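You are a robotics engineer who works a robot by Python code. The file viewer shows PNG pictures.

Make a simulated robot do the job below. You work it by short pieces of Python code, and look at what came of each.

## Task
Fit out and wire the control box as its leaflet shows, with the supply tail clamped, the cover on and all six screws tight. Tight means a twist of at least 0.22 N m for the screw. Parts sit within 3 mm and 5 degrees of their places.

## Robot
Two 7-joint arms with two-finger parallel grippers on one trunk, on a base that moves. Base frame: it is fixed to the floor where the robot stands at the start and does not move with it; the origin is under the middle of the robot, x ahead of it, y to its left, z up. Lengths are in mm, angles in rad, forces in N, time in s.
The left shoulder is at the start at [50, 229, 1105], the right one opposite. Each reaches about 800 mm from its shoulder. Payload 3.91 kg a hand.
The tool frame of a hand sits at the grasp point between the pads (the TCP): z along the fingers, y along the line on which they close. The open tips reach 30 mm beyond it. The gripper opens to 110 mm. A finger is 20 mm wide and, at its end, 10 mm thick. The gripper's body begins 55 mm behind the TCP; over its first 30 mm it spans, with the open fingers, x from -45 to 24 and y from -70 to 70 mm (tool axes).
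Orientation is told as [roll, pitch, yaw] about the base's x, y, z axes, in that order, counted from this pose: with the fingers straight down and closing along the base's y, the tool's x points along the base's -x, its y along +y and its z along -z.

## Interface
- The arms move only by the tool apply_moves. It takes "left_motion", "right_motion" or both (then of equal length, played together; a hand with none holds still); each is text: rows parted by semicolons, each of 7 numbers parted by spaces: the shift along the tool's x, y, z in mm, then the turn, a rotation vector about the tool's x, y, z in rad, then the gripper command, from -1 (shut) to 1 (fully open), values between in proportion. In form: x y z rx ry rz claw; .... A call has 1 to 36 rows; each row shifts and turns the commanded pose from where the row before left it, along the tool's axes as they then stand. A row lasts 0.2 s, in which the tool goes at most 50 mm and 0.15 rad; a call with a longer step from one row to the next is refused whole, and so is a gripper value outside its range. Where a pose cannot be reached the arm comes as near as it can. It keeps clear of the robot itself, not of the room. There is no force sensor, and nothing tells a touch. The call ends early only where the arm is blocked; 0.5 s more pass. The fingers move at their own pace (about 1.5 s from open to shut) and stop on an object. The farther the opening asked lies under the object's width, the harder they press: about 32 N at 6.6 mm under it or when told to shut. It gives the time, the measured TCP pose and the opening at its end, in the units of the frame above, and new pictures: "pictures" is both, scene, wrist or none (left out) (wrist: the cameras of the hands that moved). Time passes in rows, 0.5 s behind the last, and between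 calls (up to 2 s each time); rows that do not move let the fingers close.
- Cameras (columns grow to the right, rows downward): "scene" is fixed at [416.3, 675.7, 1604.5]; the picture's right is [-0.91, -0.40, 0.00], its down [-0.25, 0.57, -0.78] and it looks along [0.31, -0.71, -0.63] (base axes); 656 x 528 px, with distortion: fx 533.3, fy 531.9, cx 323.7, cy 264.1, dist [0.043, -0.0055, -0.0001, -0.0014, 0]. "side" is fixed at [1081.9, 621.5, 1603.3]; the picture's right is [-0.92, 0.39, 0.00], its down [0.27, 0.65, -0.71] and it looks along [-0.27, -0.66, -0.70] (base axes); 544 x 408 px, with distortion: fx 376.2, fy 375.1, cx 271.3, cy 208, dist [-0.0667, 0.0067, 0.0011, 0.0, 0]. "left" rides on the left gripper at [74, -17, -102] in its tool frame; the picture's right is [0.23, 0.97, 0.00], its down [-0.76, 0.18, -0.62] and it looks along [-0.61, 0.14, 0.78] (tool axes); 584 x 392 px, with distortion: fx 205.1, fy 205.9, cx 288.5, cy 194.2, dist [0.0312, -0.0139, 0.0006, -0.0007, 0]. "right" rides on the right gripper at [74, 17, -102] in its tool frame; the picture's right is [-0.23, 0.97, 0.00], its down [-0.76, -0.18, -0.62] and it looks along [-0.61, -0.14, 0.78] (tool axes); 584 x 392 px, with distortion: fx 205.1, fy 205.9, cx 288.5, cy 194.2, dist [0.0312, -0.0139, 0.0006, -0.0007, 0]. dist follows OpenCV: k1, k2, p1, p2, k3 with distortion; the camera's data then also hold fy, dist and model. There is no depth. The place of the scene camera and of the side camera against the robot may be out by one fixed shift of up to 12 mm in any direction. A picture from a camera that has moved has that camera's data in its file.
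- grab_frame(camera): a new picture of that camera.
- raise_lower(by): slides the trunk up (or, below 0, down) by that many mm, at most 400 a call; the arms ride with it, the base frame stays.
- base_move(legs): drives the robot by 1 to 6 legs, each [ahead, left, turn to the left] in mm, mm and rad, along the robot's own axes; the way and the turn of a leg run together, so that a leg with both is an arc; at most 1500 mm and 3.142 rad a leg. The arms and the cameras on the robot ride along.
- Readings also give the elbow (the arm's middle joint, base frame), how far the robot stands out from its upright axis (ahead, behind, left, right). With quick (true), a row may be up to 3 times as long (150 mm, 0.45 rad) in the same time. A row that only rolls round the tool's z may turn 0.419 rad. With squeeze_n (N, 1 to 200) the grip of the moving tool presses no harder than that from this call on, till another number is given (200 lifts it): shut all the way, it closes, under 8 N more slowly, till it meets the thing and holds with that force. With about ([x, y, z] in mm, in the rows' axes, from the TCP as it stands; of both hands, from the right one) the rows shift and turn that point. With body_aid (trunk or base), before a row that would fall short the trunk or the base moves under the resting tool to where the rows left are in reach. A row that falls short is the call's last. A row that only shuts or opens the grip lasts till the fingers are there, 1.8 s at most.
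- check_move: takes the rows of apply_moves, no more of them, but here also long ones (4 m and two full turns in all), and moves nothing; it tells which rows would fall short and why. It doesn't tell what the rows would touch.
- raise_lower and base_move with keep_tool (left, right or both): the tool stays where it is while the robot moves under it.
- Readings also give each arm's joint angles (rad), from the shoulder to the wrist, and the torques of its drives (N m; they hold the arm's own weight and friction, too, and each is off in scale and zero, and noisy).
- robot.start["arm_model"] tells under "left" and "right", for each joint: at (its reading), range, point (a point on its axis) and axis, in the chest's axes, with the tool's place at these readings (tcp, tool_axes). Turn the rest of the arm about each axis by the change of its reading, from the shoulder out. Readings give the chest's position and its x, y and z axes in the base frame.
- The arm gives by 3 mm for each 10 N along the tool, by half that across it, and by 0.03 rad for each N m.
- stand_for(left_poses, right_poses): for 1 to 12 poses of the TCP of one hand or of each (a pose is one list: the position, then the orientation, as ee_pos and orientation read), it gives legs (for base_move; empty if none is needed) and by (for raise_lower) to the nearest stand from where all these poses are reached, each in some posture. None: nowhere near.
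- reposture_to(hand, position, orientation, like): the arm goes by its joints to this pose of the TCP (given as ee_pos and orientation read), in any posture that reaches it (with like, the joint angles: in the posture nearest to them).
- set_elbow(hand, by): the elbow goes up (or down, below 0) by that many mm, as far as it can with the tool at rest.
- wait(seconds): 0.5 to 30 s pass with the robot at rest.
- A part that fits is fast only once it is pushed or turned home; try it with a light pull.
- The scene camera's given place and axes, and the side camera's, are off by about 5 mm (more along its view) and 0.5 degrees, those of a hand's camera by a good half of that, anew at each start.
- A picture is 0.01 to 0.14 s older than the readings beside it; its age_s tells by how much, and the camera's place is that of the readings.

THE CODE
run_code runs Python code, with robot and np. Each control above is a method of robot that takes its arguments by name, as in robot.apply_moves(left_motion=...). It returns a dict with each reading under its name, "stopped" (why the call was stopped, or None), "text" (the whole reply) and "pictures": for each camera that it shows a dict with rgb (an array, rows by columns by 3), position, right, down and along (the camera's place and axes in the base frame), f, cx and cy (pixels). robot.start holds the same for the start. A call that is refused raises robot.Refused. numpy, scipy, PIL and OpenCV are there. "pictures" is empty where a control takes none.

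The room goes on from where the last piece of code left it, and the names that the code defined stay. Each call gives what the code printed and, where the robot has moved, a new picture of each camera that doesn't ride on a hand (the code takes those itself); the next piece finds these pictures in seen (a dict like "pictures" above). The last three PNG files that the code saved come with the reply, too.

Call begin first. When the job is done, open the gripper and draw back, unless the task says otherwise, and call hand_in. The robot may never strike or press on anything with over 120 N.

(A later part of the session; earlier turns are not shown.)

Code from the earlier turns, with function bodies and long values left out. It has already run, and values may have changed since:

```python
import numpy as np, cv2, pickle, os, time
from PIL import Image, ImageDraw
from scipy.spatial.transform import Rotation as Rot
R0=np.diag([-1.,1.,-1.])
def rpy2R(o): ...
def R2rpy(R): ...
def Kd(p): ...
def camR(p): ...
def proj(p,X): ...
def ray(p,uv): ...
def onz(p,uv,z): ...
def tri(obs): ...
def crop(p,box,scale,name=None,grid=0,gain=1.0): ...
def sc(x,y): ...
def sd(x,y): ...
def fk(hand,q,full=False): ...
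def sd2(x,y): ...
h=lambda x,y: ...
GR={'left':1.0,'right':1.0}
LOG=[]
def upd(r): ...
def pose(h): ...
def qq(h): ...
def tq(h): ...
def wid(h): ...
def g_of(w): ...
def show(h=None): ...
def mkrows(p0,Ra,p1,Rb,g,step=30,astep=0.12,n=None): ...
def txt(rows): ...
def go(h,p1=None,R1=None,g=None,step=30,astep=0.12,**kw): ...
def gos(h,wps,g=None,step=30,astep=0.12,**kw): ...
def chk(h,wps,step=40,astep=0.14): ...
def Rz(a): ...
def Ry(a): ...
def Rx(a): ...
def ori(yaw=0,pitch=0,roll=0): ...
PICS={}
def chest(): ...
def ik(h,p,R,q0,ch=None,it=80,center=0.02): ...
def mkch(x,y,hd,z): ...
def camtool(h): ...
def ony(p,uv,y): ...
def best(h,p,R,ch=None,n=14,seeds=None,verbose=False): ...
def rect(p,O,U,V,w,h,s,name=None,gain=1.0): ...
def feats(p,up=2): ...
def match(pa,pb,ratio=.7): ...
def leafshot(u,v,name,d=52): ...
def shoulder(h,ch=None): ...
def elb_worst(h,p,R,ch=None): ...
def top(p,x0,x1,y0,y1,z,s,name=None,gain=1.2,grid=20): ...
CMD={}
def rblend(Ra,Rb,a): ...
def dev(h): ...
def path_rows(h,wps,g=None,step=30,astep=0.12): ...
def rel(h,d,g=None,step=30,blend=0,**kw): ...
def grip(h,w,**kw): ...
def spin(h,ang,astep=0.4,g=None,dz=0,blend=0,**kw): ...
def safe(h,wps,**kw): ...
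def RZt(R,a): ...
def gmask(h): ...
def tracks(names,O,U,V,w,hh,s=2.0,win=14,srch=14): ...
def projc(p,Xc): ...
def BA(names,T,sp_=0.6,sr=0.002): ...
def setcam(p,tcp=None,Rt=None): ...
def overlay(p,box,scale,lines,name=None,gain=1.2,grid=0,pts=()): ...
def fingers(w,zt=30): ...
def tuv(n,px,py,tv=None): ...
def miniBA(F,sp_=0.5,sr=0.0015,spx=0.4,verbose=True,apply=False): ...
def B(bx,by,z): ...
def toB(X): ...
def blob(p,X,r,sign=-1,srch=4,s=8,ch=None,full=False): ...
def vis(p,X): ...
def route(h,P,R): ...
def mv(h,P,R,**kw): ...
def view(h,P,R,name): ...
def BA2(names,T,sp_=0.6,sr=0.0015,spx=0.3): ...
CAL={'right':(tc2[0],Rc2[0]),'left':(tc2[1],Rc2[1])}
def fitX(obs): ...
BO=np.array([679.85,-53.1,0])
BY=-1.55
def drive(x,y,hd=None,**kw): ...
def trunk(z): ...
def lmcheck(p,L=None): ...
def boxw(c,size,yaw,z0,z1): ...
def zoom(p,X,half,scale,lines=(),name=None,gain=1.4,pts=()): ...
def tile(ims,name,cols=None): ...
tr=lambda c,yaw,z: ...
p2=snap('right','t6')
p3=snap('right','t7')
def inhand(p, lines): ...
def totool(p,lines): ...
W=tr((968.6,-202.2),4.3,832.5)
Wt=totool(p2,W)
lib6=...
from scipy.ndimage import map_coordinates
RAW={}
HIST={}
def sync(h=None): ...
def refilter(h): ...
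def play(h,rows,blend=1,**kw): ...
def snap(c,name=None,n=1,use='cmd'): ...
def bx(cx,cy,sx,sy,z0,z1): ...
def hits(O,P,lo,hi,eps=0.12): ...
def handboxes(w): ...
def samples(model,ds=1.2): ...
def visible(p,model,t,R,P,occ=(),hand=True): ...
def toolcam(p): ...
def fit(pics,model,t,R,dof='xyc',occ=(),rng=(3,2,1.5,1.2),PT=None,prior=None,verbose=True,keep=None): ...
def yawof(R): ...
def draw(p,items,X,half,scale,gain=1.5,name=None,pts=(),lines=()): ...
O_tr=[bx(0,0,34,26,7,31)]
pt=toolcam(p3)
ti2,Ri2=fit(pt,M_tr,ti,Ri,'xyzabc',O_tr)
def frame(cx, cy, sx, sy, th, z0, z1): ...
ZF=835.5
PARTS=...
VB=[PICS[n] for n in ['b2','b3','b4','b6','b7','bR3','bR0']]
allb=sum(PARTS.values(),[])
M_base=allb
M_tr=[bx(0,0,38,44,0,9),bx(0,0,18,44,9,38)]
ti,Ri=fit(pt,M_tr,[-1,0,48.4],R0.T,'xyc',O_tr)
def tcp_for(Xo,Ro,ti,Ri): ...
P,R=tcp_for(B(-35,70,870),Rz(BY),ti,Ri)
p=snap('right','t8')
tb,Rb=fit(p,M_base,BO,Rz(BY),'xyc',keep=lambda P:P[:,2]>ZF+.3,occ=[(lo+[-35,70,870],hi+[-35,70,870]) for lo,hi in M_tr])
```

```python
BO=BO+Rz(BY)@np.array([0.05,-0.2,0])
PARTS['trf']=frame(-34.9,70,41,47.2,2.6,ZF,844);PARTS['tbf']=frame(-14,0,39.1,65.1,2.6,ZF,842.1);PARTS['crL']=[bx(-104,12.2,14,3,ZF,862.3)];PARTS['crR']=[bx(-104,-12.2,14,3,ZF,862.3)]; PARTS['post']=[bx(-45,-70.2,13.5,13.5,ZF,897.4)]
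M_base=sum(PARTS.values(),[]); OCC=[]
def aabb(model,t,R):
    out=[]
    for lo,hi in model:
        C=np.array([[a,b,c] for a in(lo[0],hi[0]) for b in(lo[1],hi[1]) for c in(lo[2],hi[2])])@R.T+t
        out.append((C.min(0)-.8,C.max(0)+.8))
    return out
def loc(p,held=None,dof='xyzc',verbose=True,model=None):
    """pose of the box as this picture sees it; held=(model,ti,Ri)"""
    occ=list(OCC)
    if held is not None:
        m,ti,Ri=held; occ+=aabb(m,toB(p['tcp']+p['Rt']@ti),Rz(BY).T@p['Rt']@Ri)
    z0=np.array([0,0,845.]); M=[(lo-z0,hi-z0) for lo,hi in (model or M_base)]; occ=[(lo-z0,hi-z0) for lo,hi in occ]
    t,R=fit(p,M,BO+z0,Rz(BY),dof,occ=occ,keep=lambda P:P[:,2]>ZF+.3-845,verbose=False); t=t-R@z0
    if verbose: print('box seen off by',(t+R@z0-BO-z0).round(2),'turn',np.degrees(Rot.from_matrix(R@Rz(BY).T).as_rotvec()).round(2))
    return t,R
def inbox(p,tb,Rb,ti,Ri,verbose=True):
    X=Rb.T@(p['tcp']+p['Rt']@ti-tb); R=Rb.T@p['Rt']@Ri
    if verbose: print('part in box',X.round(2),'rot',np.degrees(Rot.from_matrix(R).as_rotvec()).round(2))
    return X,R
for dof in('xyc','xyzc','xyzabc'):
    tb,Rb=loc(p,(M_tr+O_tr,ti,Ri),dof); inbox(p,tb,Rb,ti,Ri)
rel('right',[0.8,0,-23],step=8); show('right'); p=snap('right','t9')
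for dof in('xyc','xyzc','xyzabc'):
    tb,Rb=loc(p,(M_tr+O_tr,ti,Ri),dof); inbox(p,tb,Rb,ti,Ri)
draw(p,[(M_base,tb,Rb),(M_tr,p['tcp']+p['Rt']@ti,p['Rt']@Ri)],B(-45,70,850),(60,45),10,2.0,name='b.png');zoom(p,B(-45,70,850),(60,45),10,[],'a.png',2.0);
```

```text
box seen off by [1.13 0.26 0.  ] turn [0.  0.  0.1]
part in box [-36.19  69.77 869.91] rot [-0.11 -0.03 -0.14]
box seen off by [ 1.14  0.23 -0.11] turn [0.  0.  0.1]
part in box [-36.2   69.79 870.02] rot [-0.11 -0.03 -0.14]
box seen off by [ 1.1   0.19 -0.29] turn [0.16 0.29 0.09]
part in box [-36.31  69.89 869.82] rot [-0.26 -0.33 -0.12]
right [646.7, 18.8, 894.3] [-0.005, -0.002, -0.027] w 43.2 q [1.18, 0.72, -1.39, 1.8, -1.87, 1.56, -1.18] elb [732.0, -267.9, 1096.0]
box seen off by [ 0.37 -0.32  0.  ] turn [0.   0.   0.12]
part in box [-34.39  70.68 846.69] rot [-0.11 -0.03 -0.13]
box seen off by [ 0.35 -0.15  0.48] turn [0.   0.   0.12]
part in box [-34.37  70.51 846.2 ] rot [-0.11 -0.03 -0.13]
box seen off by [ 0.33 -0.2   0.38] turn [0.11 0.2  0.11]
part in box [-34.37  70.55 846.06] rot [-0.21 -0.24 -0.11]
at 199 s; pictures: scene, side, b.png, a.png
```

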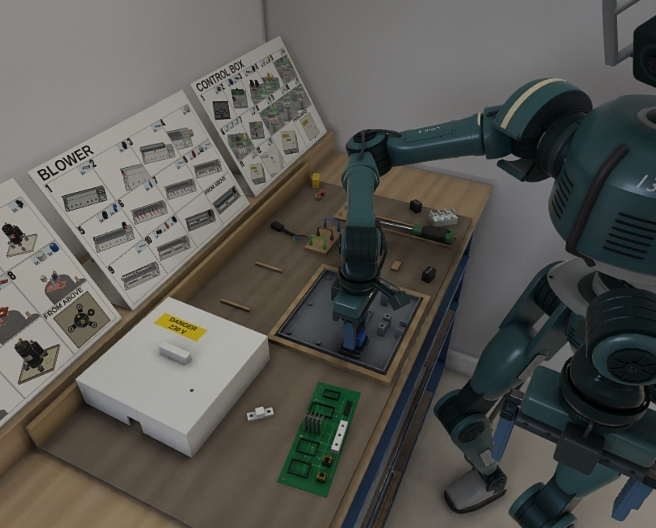

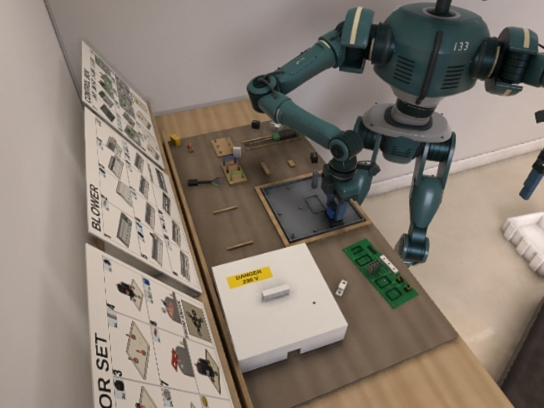

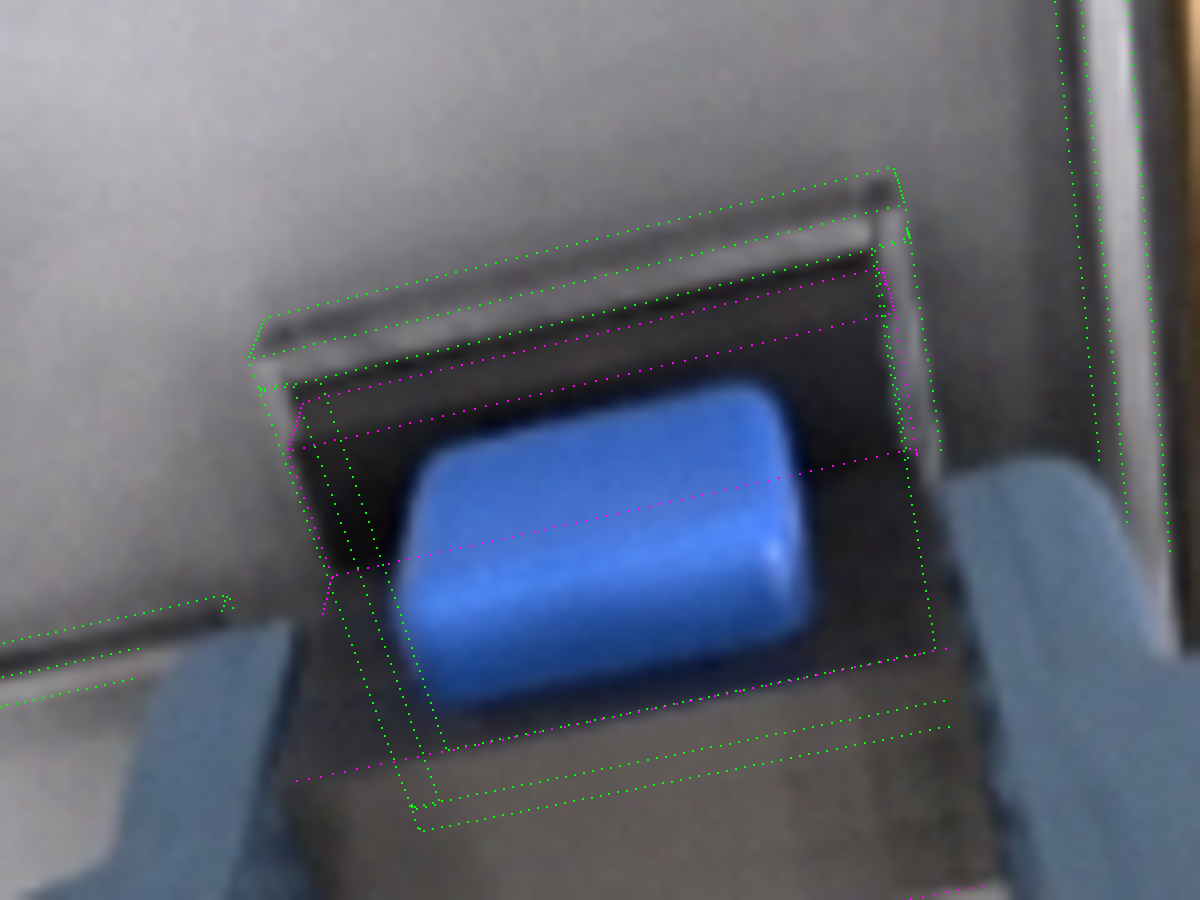

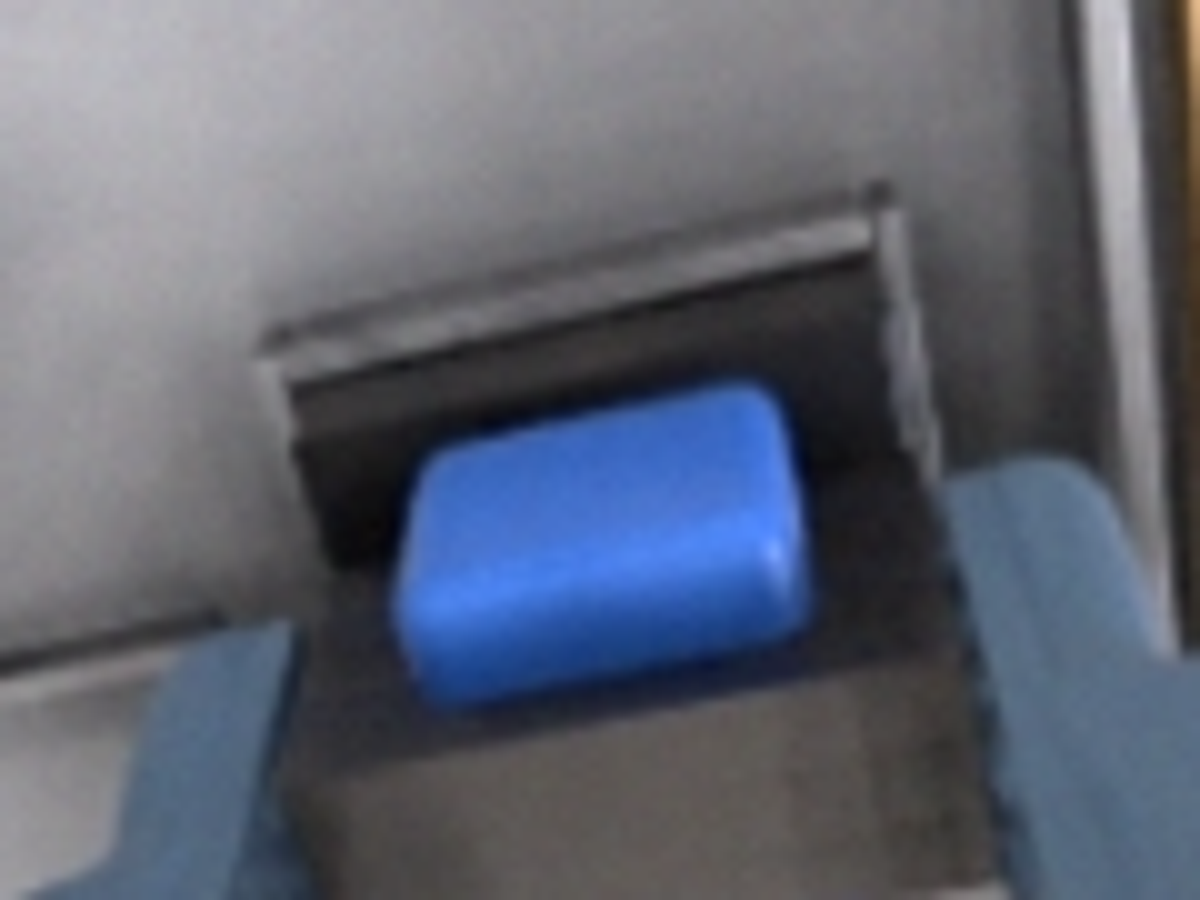

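```python
STAT=[]
def where(h,held,name=None,dof='xyzc',verbose=True):
    p=snap(h,name); tb,Rb=loc(p,held,dof,False); X,R=inbox(p,tb,Rb,held[1],held[2],False)
    true=BO+Rz(BY)@Rb.T@(p['tcp']-tb); STAT.append((true,p['meas'][0],p['cmd'][0]))
    if verbose: print('part',X.round(2),'yaw %.2f'%yawof(R),'| true-cmd',(true-p['cmd'][0]).round(2),'true-meas',(true-p['meas'][0]).round(2),'w',wid(h))
    p['box']=(tb,Rb); p['true']=true
    return p,X,R
def relB(h,d,**kw): return rel(h,Rz(BY)@np.array(d,float),**kw)
H=(M_tr+O_tr,ti,Ri)
relB('right',[-0.4,-0.5,-1]); p,X,R=where('right',H); print(tq('right'))
for dz in(-3,-4,-3):
    rel('right',[0,0,dz],step=2); p,X,R=where('right',H); print(tq('right'))
    if (p['true']-p['cmd'][0])[2]>1.5: break
zoom(p,B(-45,70,850),(60,45),8,[],'a.png',2.0);
```

```text
part [-34.91  70.33 845.74] yaw -0.15 | true-cmd [-0.21  0.77 -0.14] true-meas [ 0.22 -0.6  -0.46] w 43.2
[ 1.66e+01  1.42e+00  8.28e+00  1.08e+00 -9.00e-02  2.00e-02 -1.00e-02]
part [-34.54  69.56 842.93] yaw -0.16 | true-cmd [ 0.14 -0.    0.05] true-meas [-0.43 -1.47  0.43] w 43.2
[16.64  2.09  8.38  1.17  0.12 -0.04 -0.02]
part [-34.21  69.24 839.54] yaw -0.06 | true-cmd [ 0.43 -0.34  0.65] true-meas [-0.14 -0.41  1.24] w 43.2
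[ 1.535e+01  4.000e-01  8.020e+00  1.140e+00  6.100e-01 -5.000e-02
  1.000e-02]
part [-34.2   69.42 836.78] yaw -0.17 | true-cmd [ 0.45 -0.15  0.89] true-meas [ 1.38 -0.22  0.08] w 43.2
[ 1.398e+01 -9.400e-01  7.110e+00  1.130e+00  4.700e-01 -4.800e-01
 -1.000e-02]
at 202 s; pictures: scene, side, a.png
```

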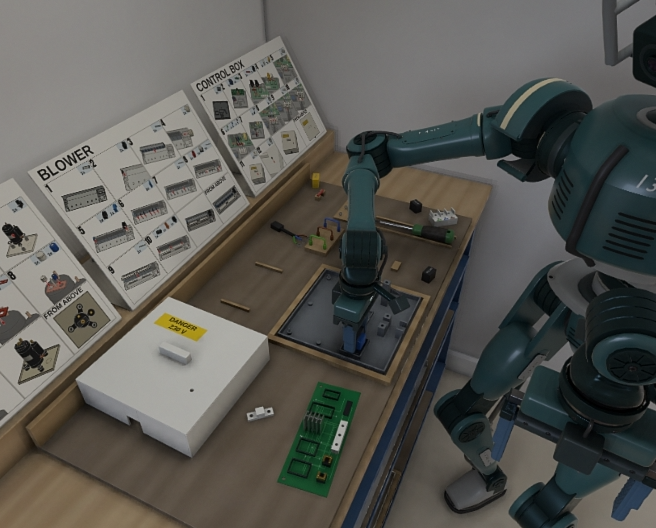

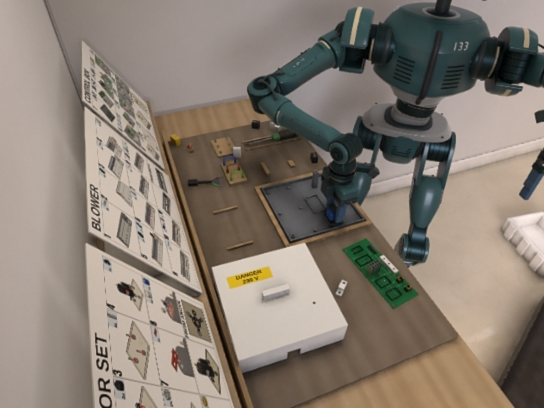

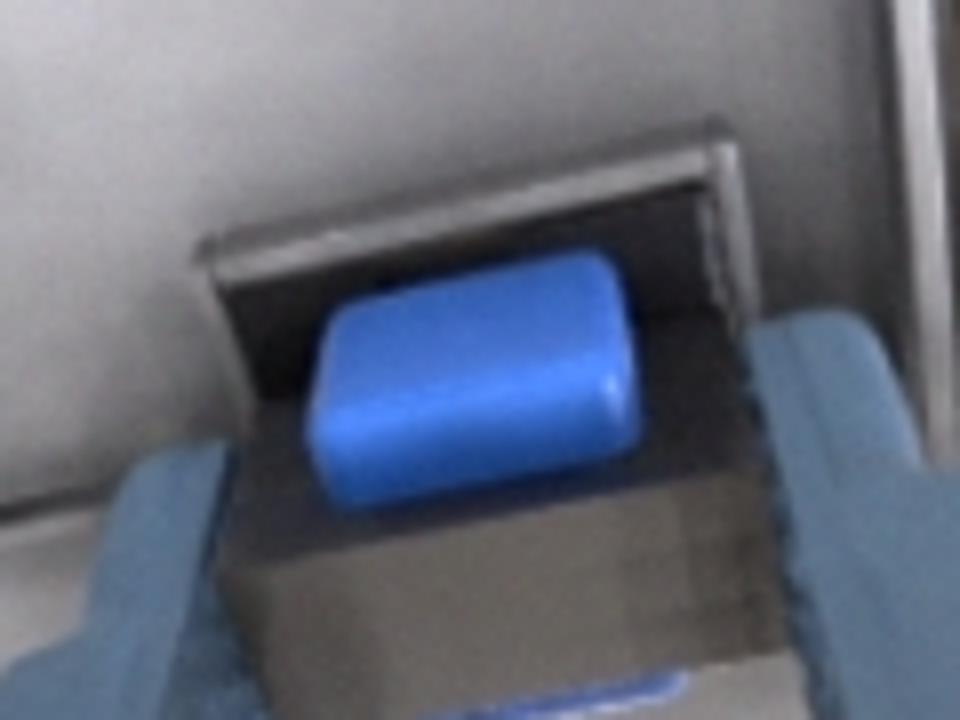

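```python
np.set_printoptions(suppress=True,linewidth=160)
def wrench(h,t0,t1=None,q=None):
    """force and moment (at the TCP, base axes) that the hand exerts, from the change of the drive torques"""
    q=qq(h) if q is None else q; t1=tq(h) if t1 is None else t1
    pos,Rt,P,A=fk(h,q,True); c,C=chest(); J=np.vstack([np.cross(A,pos-P).T/1000,A.T])
    w=1/np.array([.5,.5,.3,.3,.06,.06,.03]); x=np.linalg.lstsq(np.vstack([J.T*w[:,None],np.diag([0,0,0,2,2,0])]),np.r_[(t1-t0)*w,np.zeros(6)],rcond=None)[0]
    return C@x[:3],C@x[3:]
T0=np.array([16.6,1.75,8.33,1.12,0.0,0,-0.015])
print(wrench('right',T0))
for dz in(-2,-2,-2):
    rel('right',[0,0,dz],step=2); p,X,R=where('right',H); print(tq('right'),*[x.round(2) for x in wrench('right',T0)])
zoom(p,B(-45,70,850),(60,45),8,[],'a.png',2.0);
```

```text
(array([-3.29916153,  4.74561827, -5.66092919]), array([-0.61320698, -0.01945616, -0.01080522]))
part [-34.19  69.48 836.71] yaw -0.12 | true-cmd [ 0.45 -0.15  2.83] true-meas [ 0.87 -0.12  0.11] w 43.4
[14.3   0.15  5.69  0.7   0.57  0.11  0.03] [-2.39  2.55 -6.64] [-0.78  0.02 -0.05]
part [-33.66  69.63 836.44] yaw -0.12 | true-cmd [0.69 0.01 4.54] true-meas [ 1.12  0.04 -0.17] w 43.5
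[10.73 -0.27  4.63  0.53  0.32 -0.43  0.01] [ -3.24   3.42 -13.74] [-0.35 -0.17 -0.03]
part [-33.66  69.63 836.44] yaw -0.11 | true-cmd [0.69 0.02 6.55] true-meas [ 1.12 -0.05 -0.17] w 43.5
[ 8.89 -0.56  3.26  0.32  0.31 -0.63 -0.01] [ -3.89   4.01 -18.73] [-0.27 -0.24 -0.01]
at 203 s; pictures: scene, side, a.png
```

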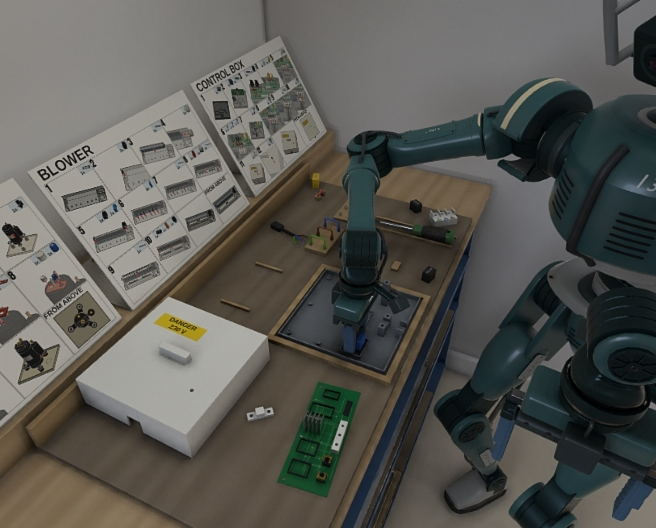

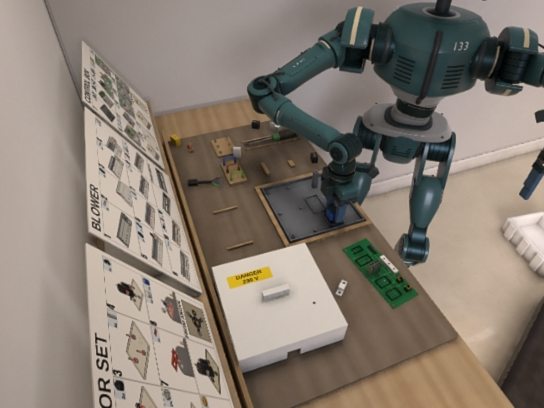

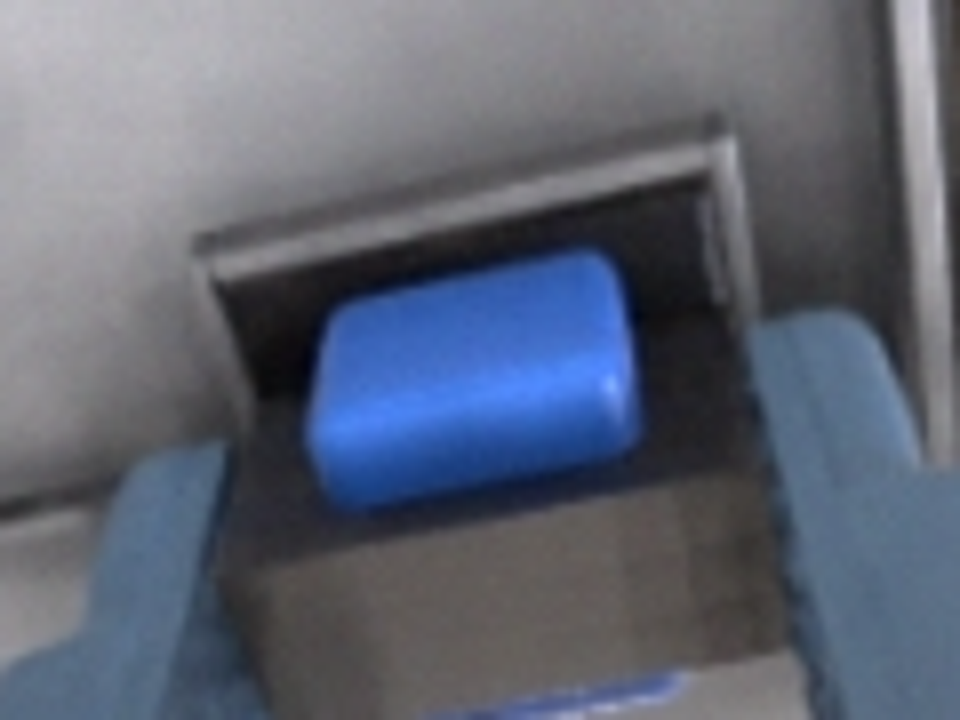

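```python
for dz in(6.5,1.5,1.5):
    rel('right',[0,0,dz],step=3); p,X,R=where('right',H,dof='xyzabc'); print(tq('right'),*[x.round(2) for x in wrench('right',T0)],(p['box'][0]-BO).round(2),np.degrees(Rot.from_matrix(p['box'][1]).as_rotvec()).round(2))
zoom(p,B(-45,70,850),(90,60),6,[],'a.png',2.0);
```

```text
part [-33.66  69.63 836.38] yaw -0.12 | true-cmd [ 0.73  0.03 -0.02] true-meas [ 1.16 -0.04 -0.23] w 43.5
[15.81  0.98  7.49  1.71  0.69 -0.04  0.09] [-2.68 -0.69 -0.98] [-0.08  0.14 -0.11] [-5.18  0.74 -0.15] [ 0.04  0.29 -1.45]
part [-33.66  69.62 836.39] yaw -0.12 | true-cmd [ 0.73  0.02 -1.51] true-meas [ 1.16  0.05 -0.23] w 43.5
[17.48  1.15  9.05  2.02  0.65  0.08 -0.04] [-1.78 -1.08  4.  ] [-0.1   0.24  0.02] [-5.38  1.13  1.  ] [ 0.07  0.31 -1.44]
part [-33.61  69.59 836.34] yaw -0.11 | true-cmd [ 0.57  0.38 -3.06] true-meas [ 1.    0.61 -0.48] w 43.5
[18.31  1.09  9.33  1.87  0.74  0.12  0.06] [-1.59 -0.44  5.34] [-0.29  0.34 -0.08] [-9.12  7.45  1.67] [ 0.5   0.56 -1.5 ]
at 204 s; pictures: scene, side, a.png
```

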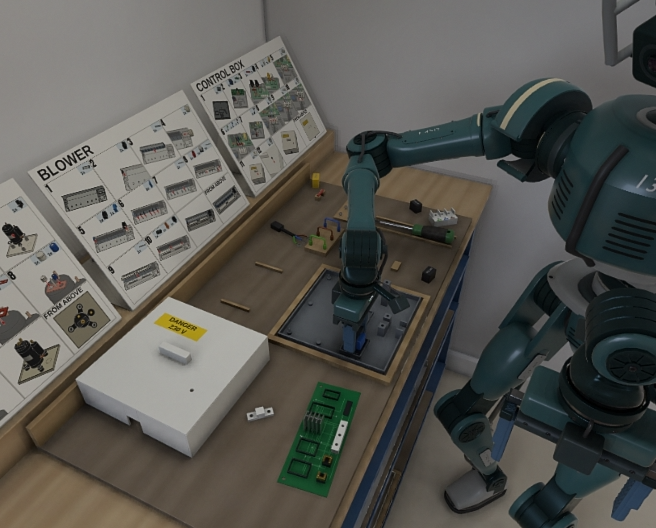

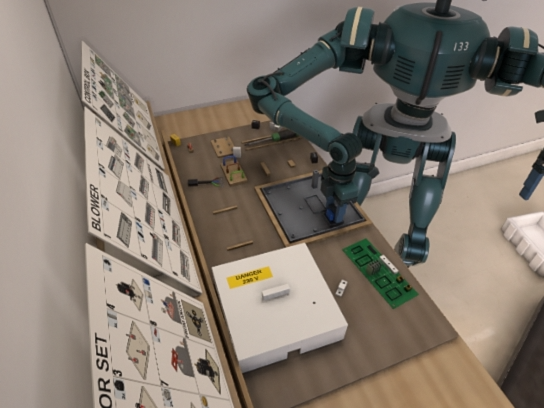

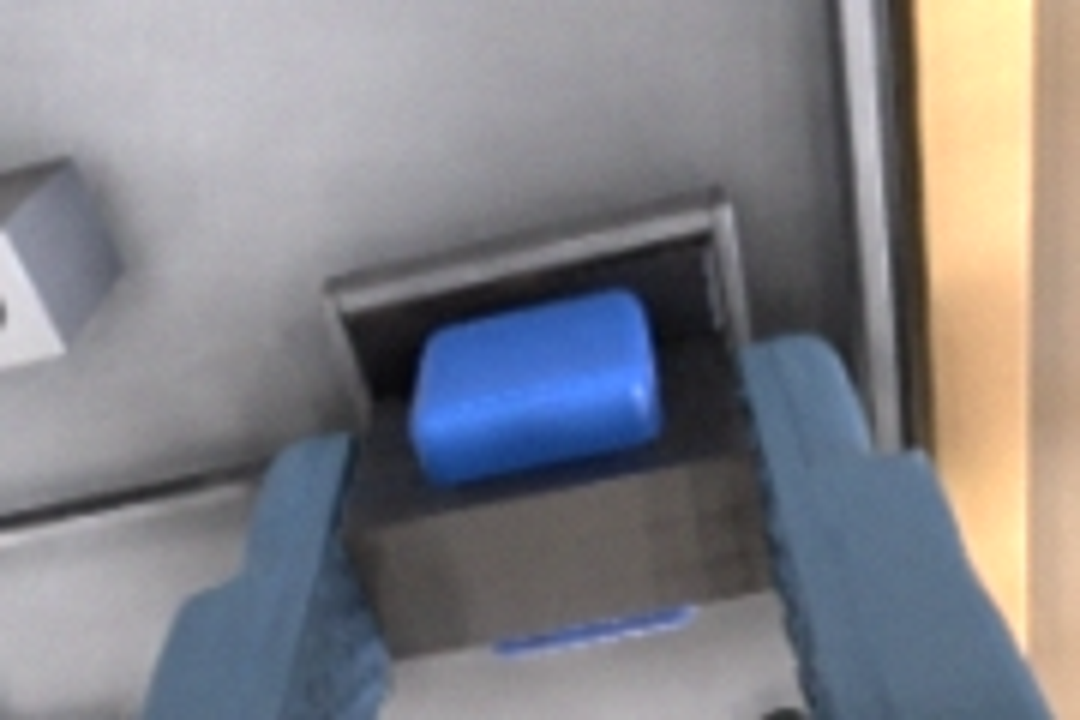

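```python
rel('right',[0,0,-3],step=3); grip('right',51); rel('right',[0,0,70],step=15,blend=1)
ZF=836.3
OCC+=aabb(M_tr+O_tr,np.array([-35,70,836.4]),np.eye(3))
PY=6.09; PC=np.array([657.8,218.1,0])+Rz(PY)@np.array([-32,0,833.0])
def topo(p,t,R,x0,x1,y0,y1,z,s,name=None,gain=1.3,grid=10):
    im=rect(p,t+R@np.array([x1,y1,z]),-R[:,1],-R[:,0],y1-y0,x1-x0,s,None,gain); im=Image.fromarray(im); d=ImageDraw.Draw(im)
    if grid:
        for x in range(int(np.ceil(x0/grid))*grid,int(x1)+1,grid):
            Y=(x1-x)*s; d.line([0,Y,10,Y],fill=(255,255,0)); d.text((12,Y-5),str(x),fill=(255,255,0))
        for y in range(int(np.ceil(y0/grid))*grid,int(y1)+1,grid):
            X=(y1-y)*s; d.line([X,0,X,10],fill=(255,255,0)); d.text((X-6,12),str(y),fill=(255,255,0))
    if name: im.save(name)
    return im
grip('right',80)
view('right',[680,215,940],ori(PY),'p1')
view('right',[600,215,940],ori(PY-180),'p2')
topo(PICS['p1'],PC,Rz(PY),-50,50,-105,105,2,7.5,'a.png');topo(PICS['p2'],PC,Rz(PY),-50,50,-105,105,2,7.5,'b.png');
```

```text
right [679.9, 214.7, 938.6] [-0.002, 0.003, 0.105] w 80.6 q [1.41, 0.04, -1.38, 0.65, -1.81, 1.56, -1.77] elb [629.5, -81.2, 1136.9]
right [598.0, 214.8, 939.8] [-0.002, 0.001, -3.037] w 80.6 q [1.3, 0.03, -1.22, 0.94, -2.0, 1.67, 1.62] elb [626.2, -83.9, 1106.3]
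at 215 s; pictures: scene, side, a.png, b.png
```

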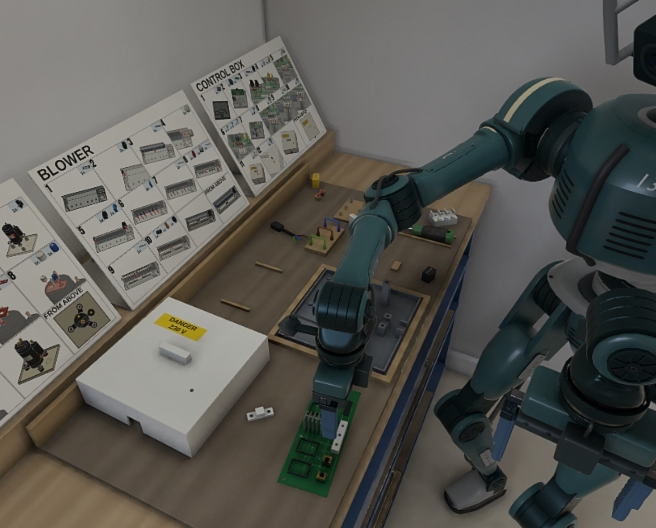

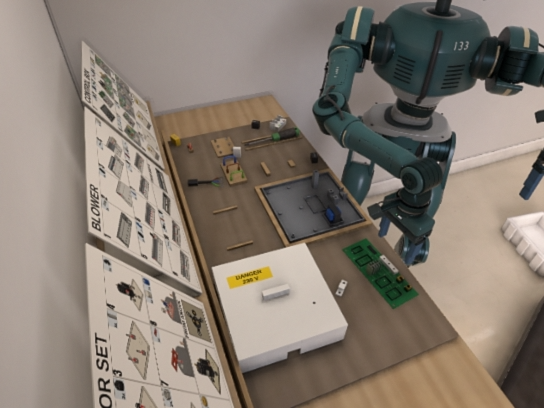

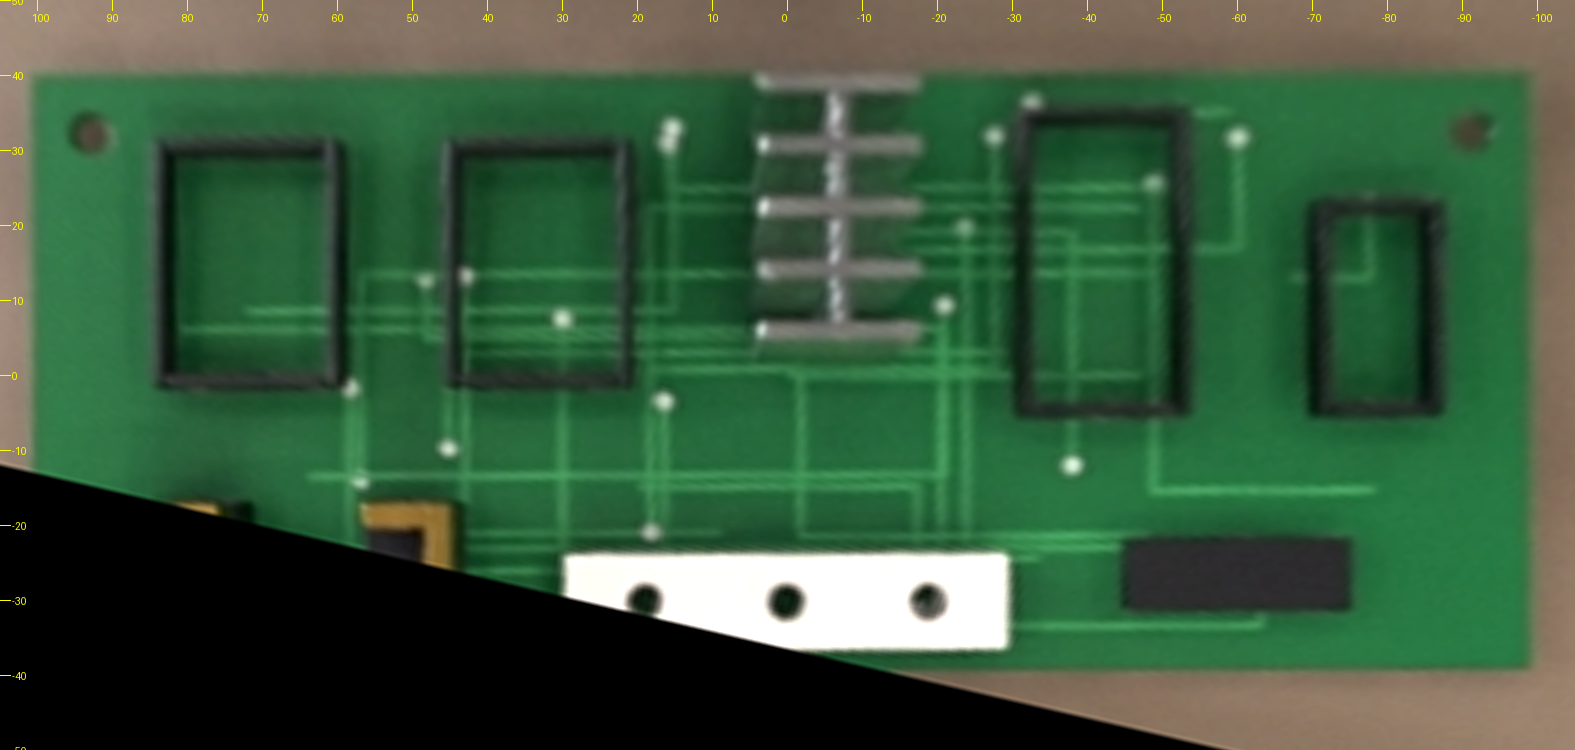

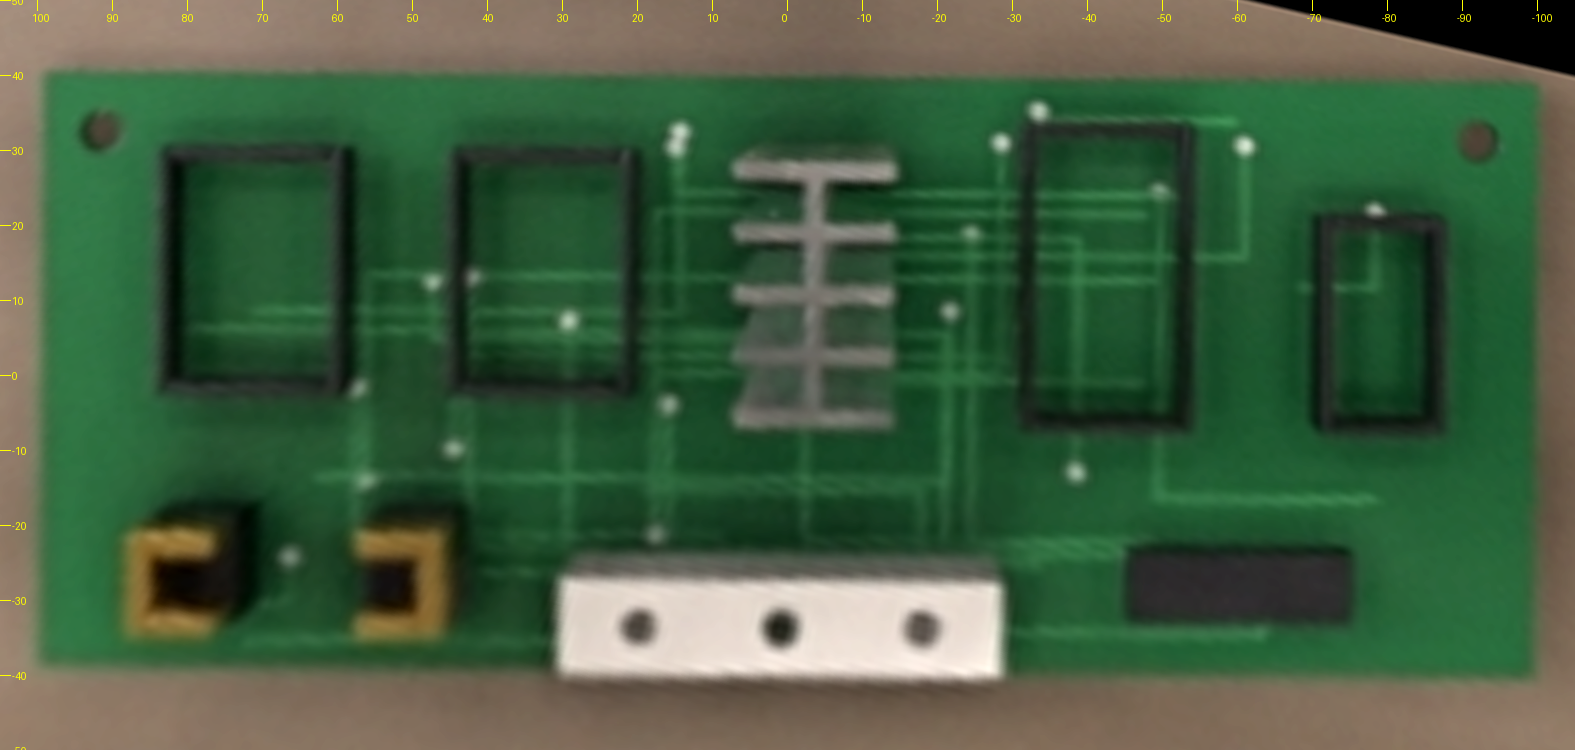

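```python
PP={'board':[bx(0,0,80,200,0,2)],'hdr':[bx(-30,0,12,56,2,12)],'ic':[bx(-27,-60,10,30,2,5)],
 'hs':[bx(15+7*k,-5,2,18,2,32) for k in(-2,-1,0,1,2)]+[bx(15,-5,28,2,2,32)],
 'r1':frame(14.5,71,30.5,22.5,2.2,2,7),'r2':frame(14.5,32.5,30.5,22.5,2.2,2,7),'ye':frame(14.5,-42,38.5,19.5,2.2,2,7),'wh':frame(8,-78,26.5,14.5,2.2,2,7),
 'f1':[bx(-24,49,13.5,11,2,15)],'f2':[bx(-24,77,13.5,11,2,15)]}
def aligned(p,t,R,t0,R0_):
    """copy of picture p whose pose is moved so that the object seen at (t,R) lies at (t0,R0_)"""
    q=dict(p); D=R0_@R.T; q['tcp']=t0+D@(p['tcp']-t); q['Rt']=D@p['Rt']; return setcam(q)
M_ref=PP['board']+PP['hdr']; others=lambda ks:[b for k in PP if k not in ks for b in PP[k]]
VP=[]
for n in ['p1','p2','bR2','calL0','calL4','calL6','calL8','calL2','calL5']:
    t,R=fit(PICS[n],M_ref,PC,Rz(PY),'xyc',occ=others(['board','hdr']),verbose=False); print(n,(t-PC).round(2),round(yawof(R),2)); VP.append(aligned(PICS[n],t,R,PC,Rz(PY)))
for k,m in PP.items():
    t,R=fit(VP,m,PC,Rz(PY),'xyz',occ=others([k]),verbose=False,keep=(lambda P:P[:,2]>2.3) if k!='board' else None); print(k,(Rz(PY).T@(t-PC)).round(2))
M_pcb=sum(PP.values(),[])
tile([draw(VP[i],[(M_pcb,PC,Rz(PY))],PC,(140,60),5.5) for i in(1,2)],'a.png',1)
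```

```text
p1 [0.23 0.86 0.  ] 6.35
p2 [-0.31  0.13  0.  ] 5.65
bR2 [ 0.11 -0.47  0.  ] 5.99
calL0 [0.43 0.99 0.  ] 5.96
calL4 [-0.19 -0.41  0.  ] 6.02
calL6 [0.38 0.99 0.  ] 6.25
calL8 [ 0.31 -0.32  0.  ] 5.69
calL2 [-0.16 -0.44  0.  ] 5.93
calL5 [0.21 1.53 0.  ] 5.55
board [-0.02 -0.04 -1.21]
hdr [ 0.34 -0.07  0.61]
ic [-0.2  -0.94 -3.65]
hs [ 1.09 -0.12  1.3 ]
r1 [-0.24 -0.76 -1.62]
r2 [-0.32 -0.93  0.18]
ye [-0.53 -0.26 -2.79]
wh [ 0.08  0.01 -2.86]
f1 [ 0.05 -1.31 -0.22]
f2 [-0.01 -0.35 -1.01]
at 215 s; pictures: a.png
```

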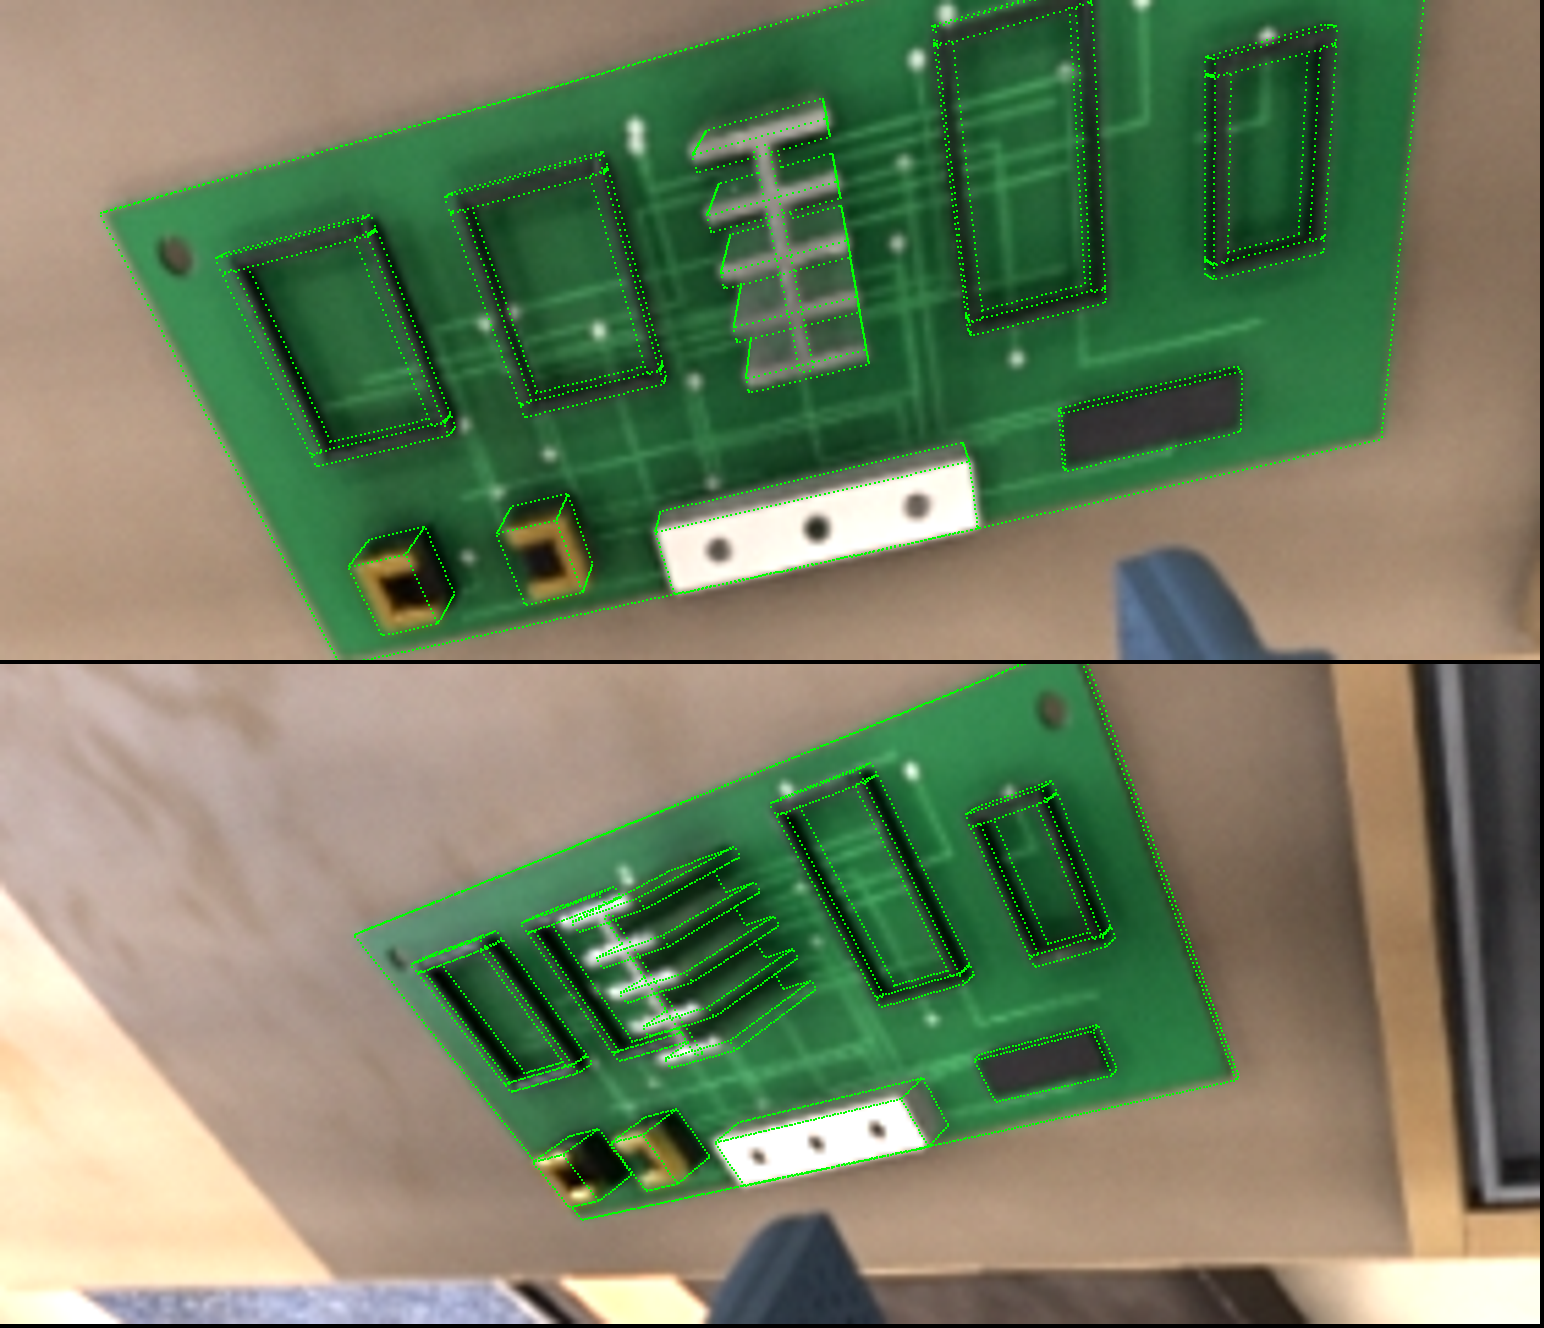

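```python
PP['hs']=[bx(16+7*k,-5,2,18,2,32.5) for k in(-2,-1,0,1,2)]+[bx(16,-5,28,2,2,32.5)]
PP['r1']=frame(14.2,70.3,30.5,22.5,2.2,2,6.5);PP['r2']=frame(14.2,32,30.5,22.5,2.2,2,6.5);PP['ye']=frame(14,-42.2,38.5,19.5,2.2,2,6.5);PP['wh']=frame(8,-78,26.5,14.5,2.2,2,6.5);PP['ic']=[bx(-27,-60,10,30,2,4)]
PP['f1']=[bx(-24,48,13.5,11,2,15)];PP['f2']=[bx(-24,76.6,13.5,11,2,15)]
M_pcb=sum(PP.values(),[]); M_ref=PP['board']+PP['hdr']
G=PC+Rz(6.0)@np.array([16,-5,0]); grip('right',32)
mv('right',[G[0],G[1],925],ori(6.0)); go('right',[G[0],G[1],902],step=10)
p=snap('right','p3'); t,R=fit(p,M_ref,PC,Rz(PY),'xyc',occ=others(['board','hdr'])); print(yawof(R))
G=t+R@np.array([16,-5,0]); print(G-p['tcp'])
rel('right',[G[0]-p['tcp'][0],G[1]-p['tcp'][1],875-902],step=8)
p=snap('right','p4'); t,R=fit(p,M_ref,PC,Rz(PY),'xyc',occ=others(['board','hdr'])); print(yawof(R), t+R@np.array([16,-5,0])-p['tcp'])
draw(p,[(M_pcb,t,R)],PC,(170,75),4.5,name='a.png');
```

```text
fit t [626.11 214.53 833.  ] n 450 / 732 res 0.31
6.123815320896726
[  0.10957162  -0.17495938 -68.18642214]
fit t [626.56 215.33 833.  ] n 479 / 729 res 0.29
6.113932756832482 [  0.29207349   0.9792268  -41.4464288 ]
at 224 s; pictures: scene, side, a.png
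```

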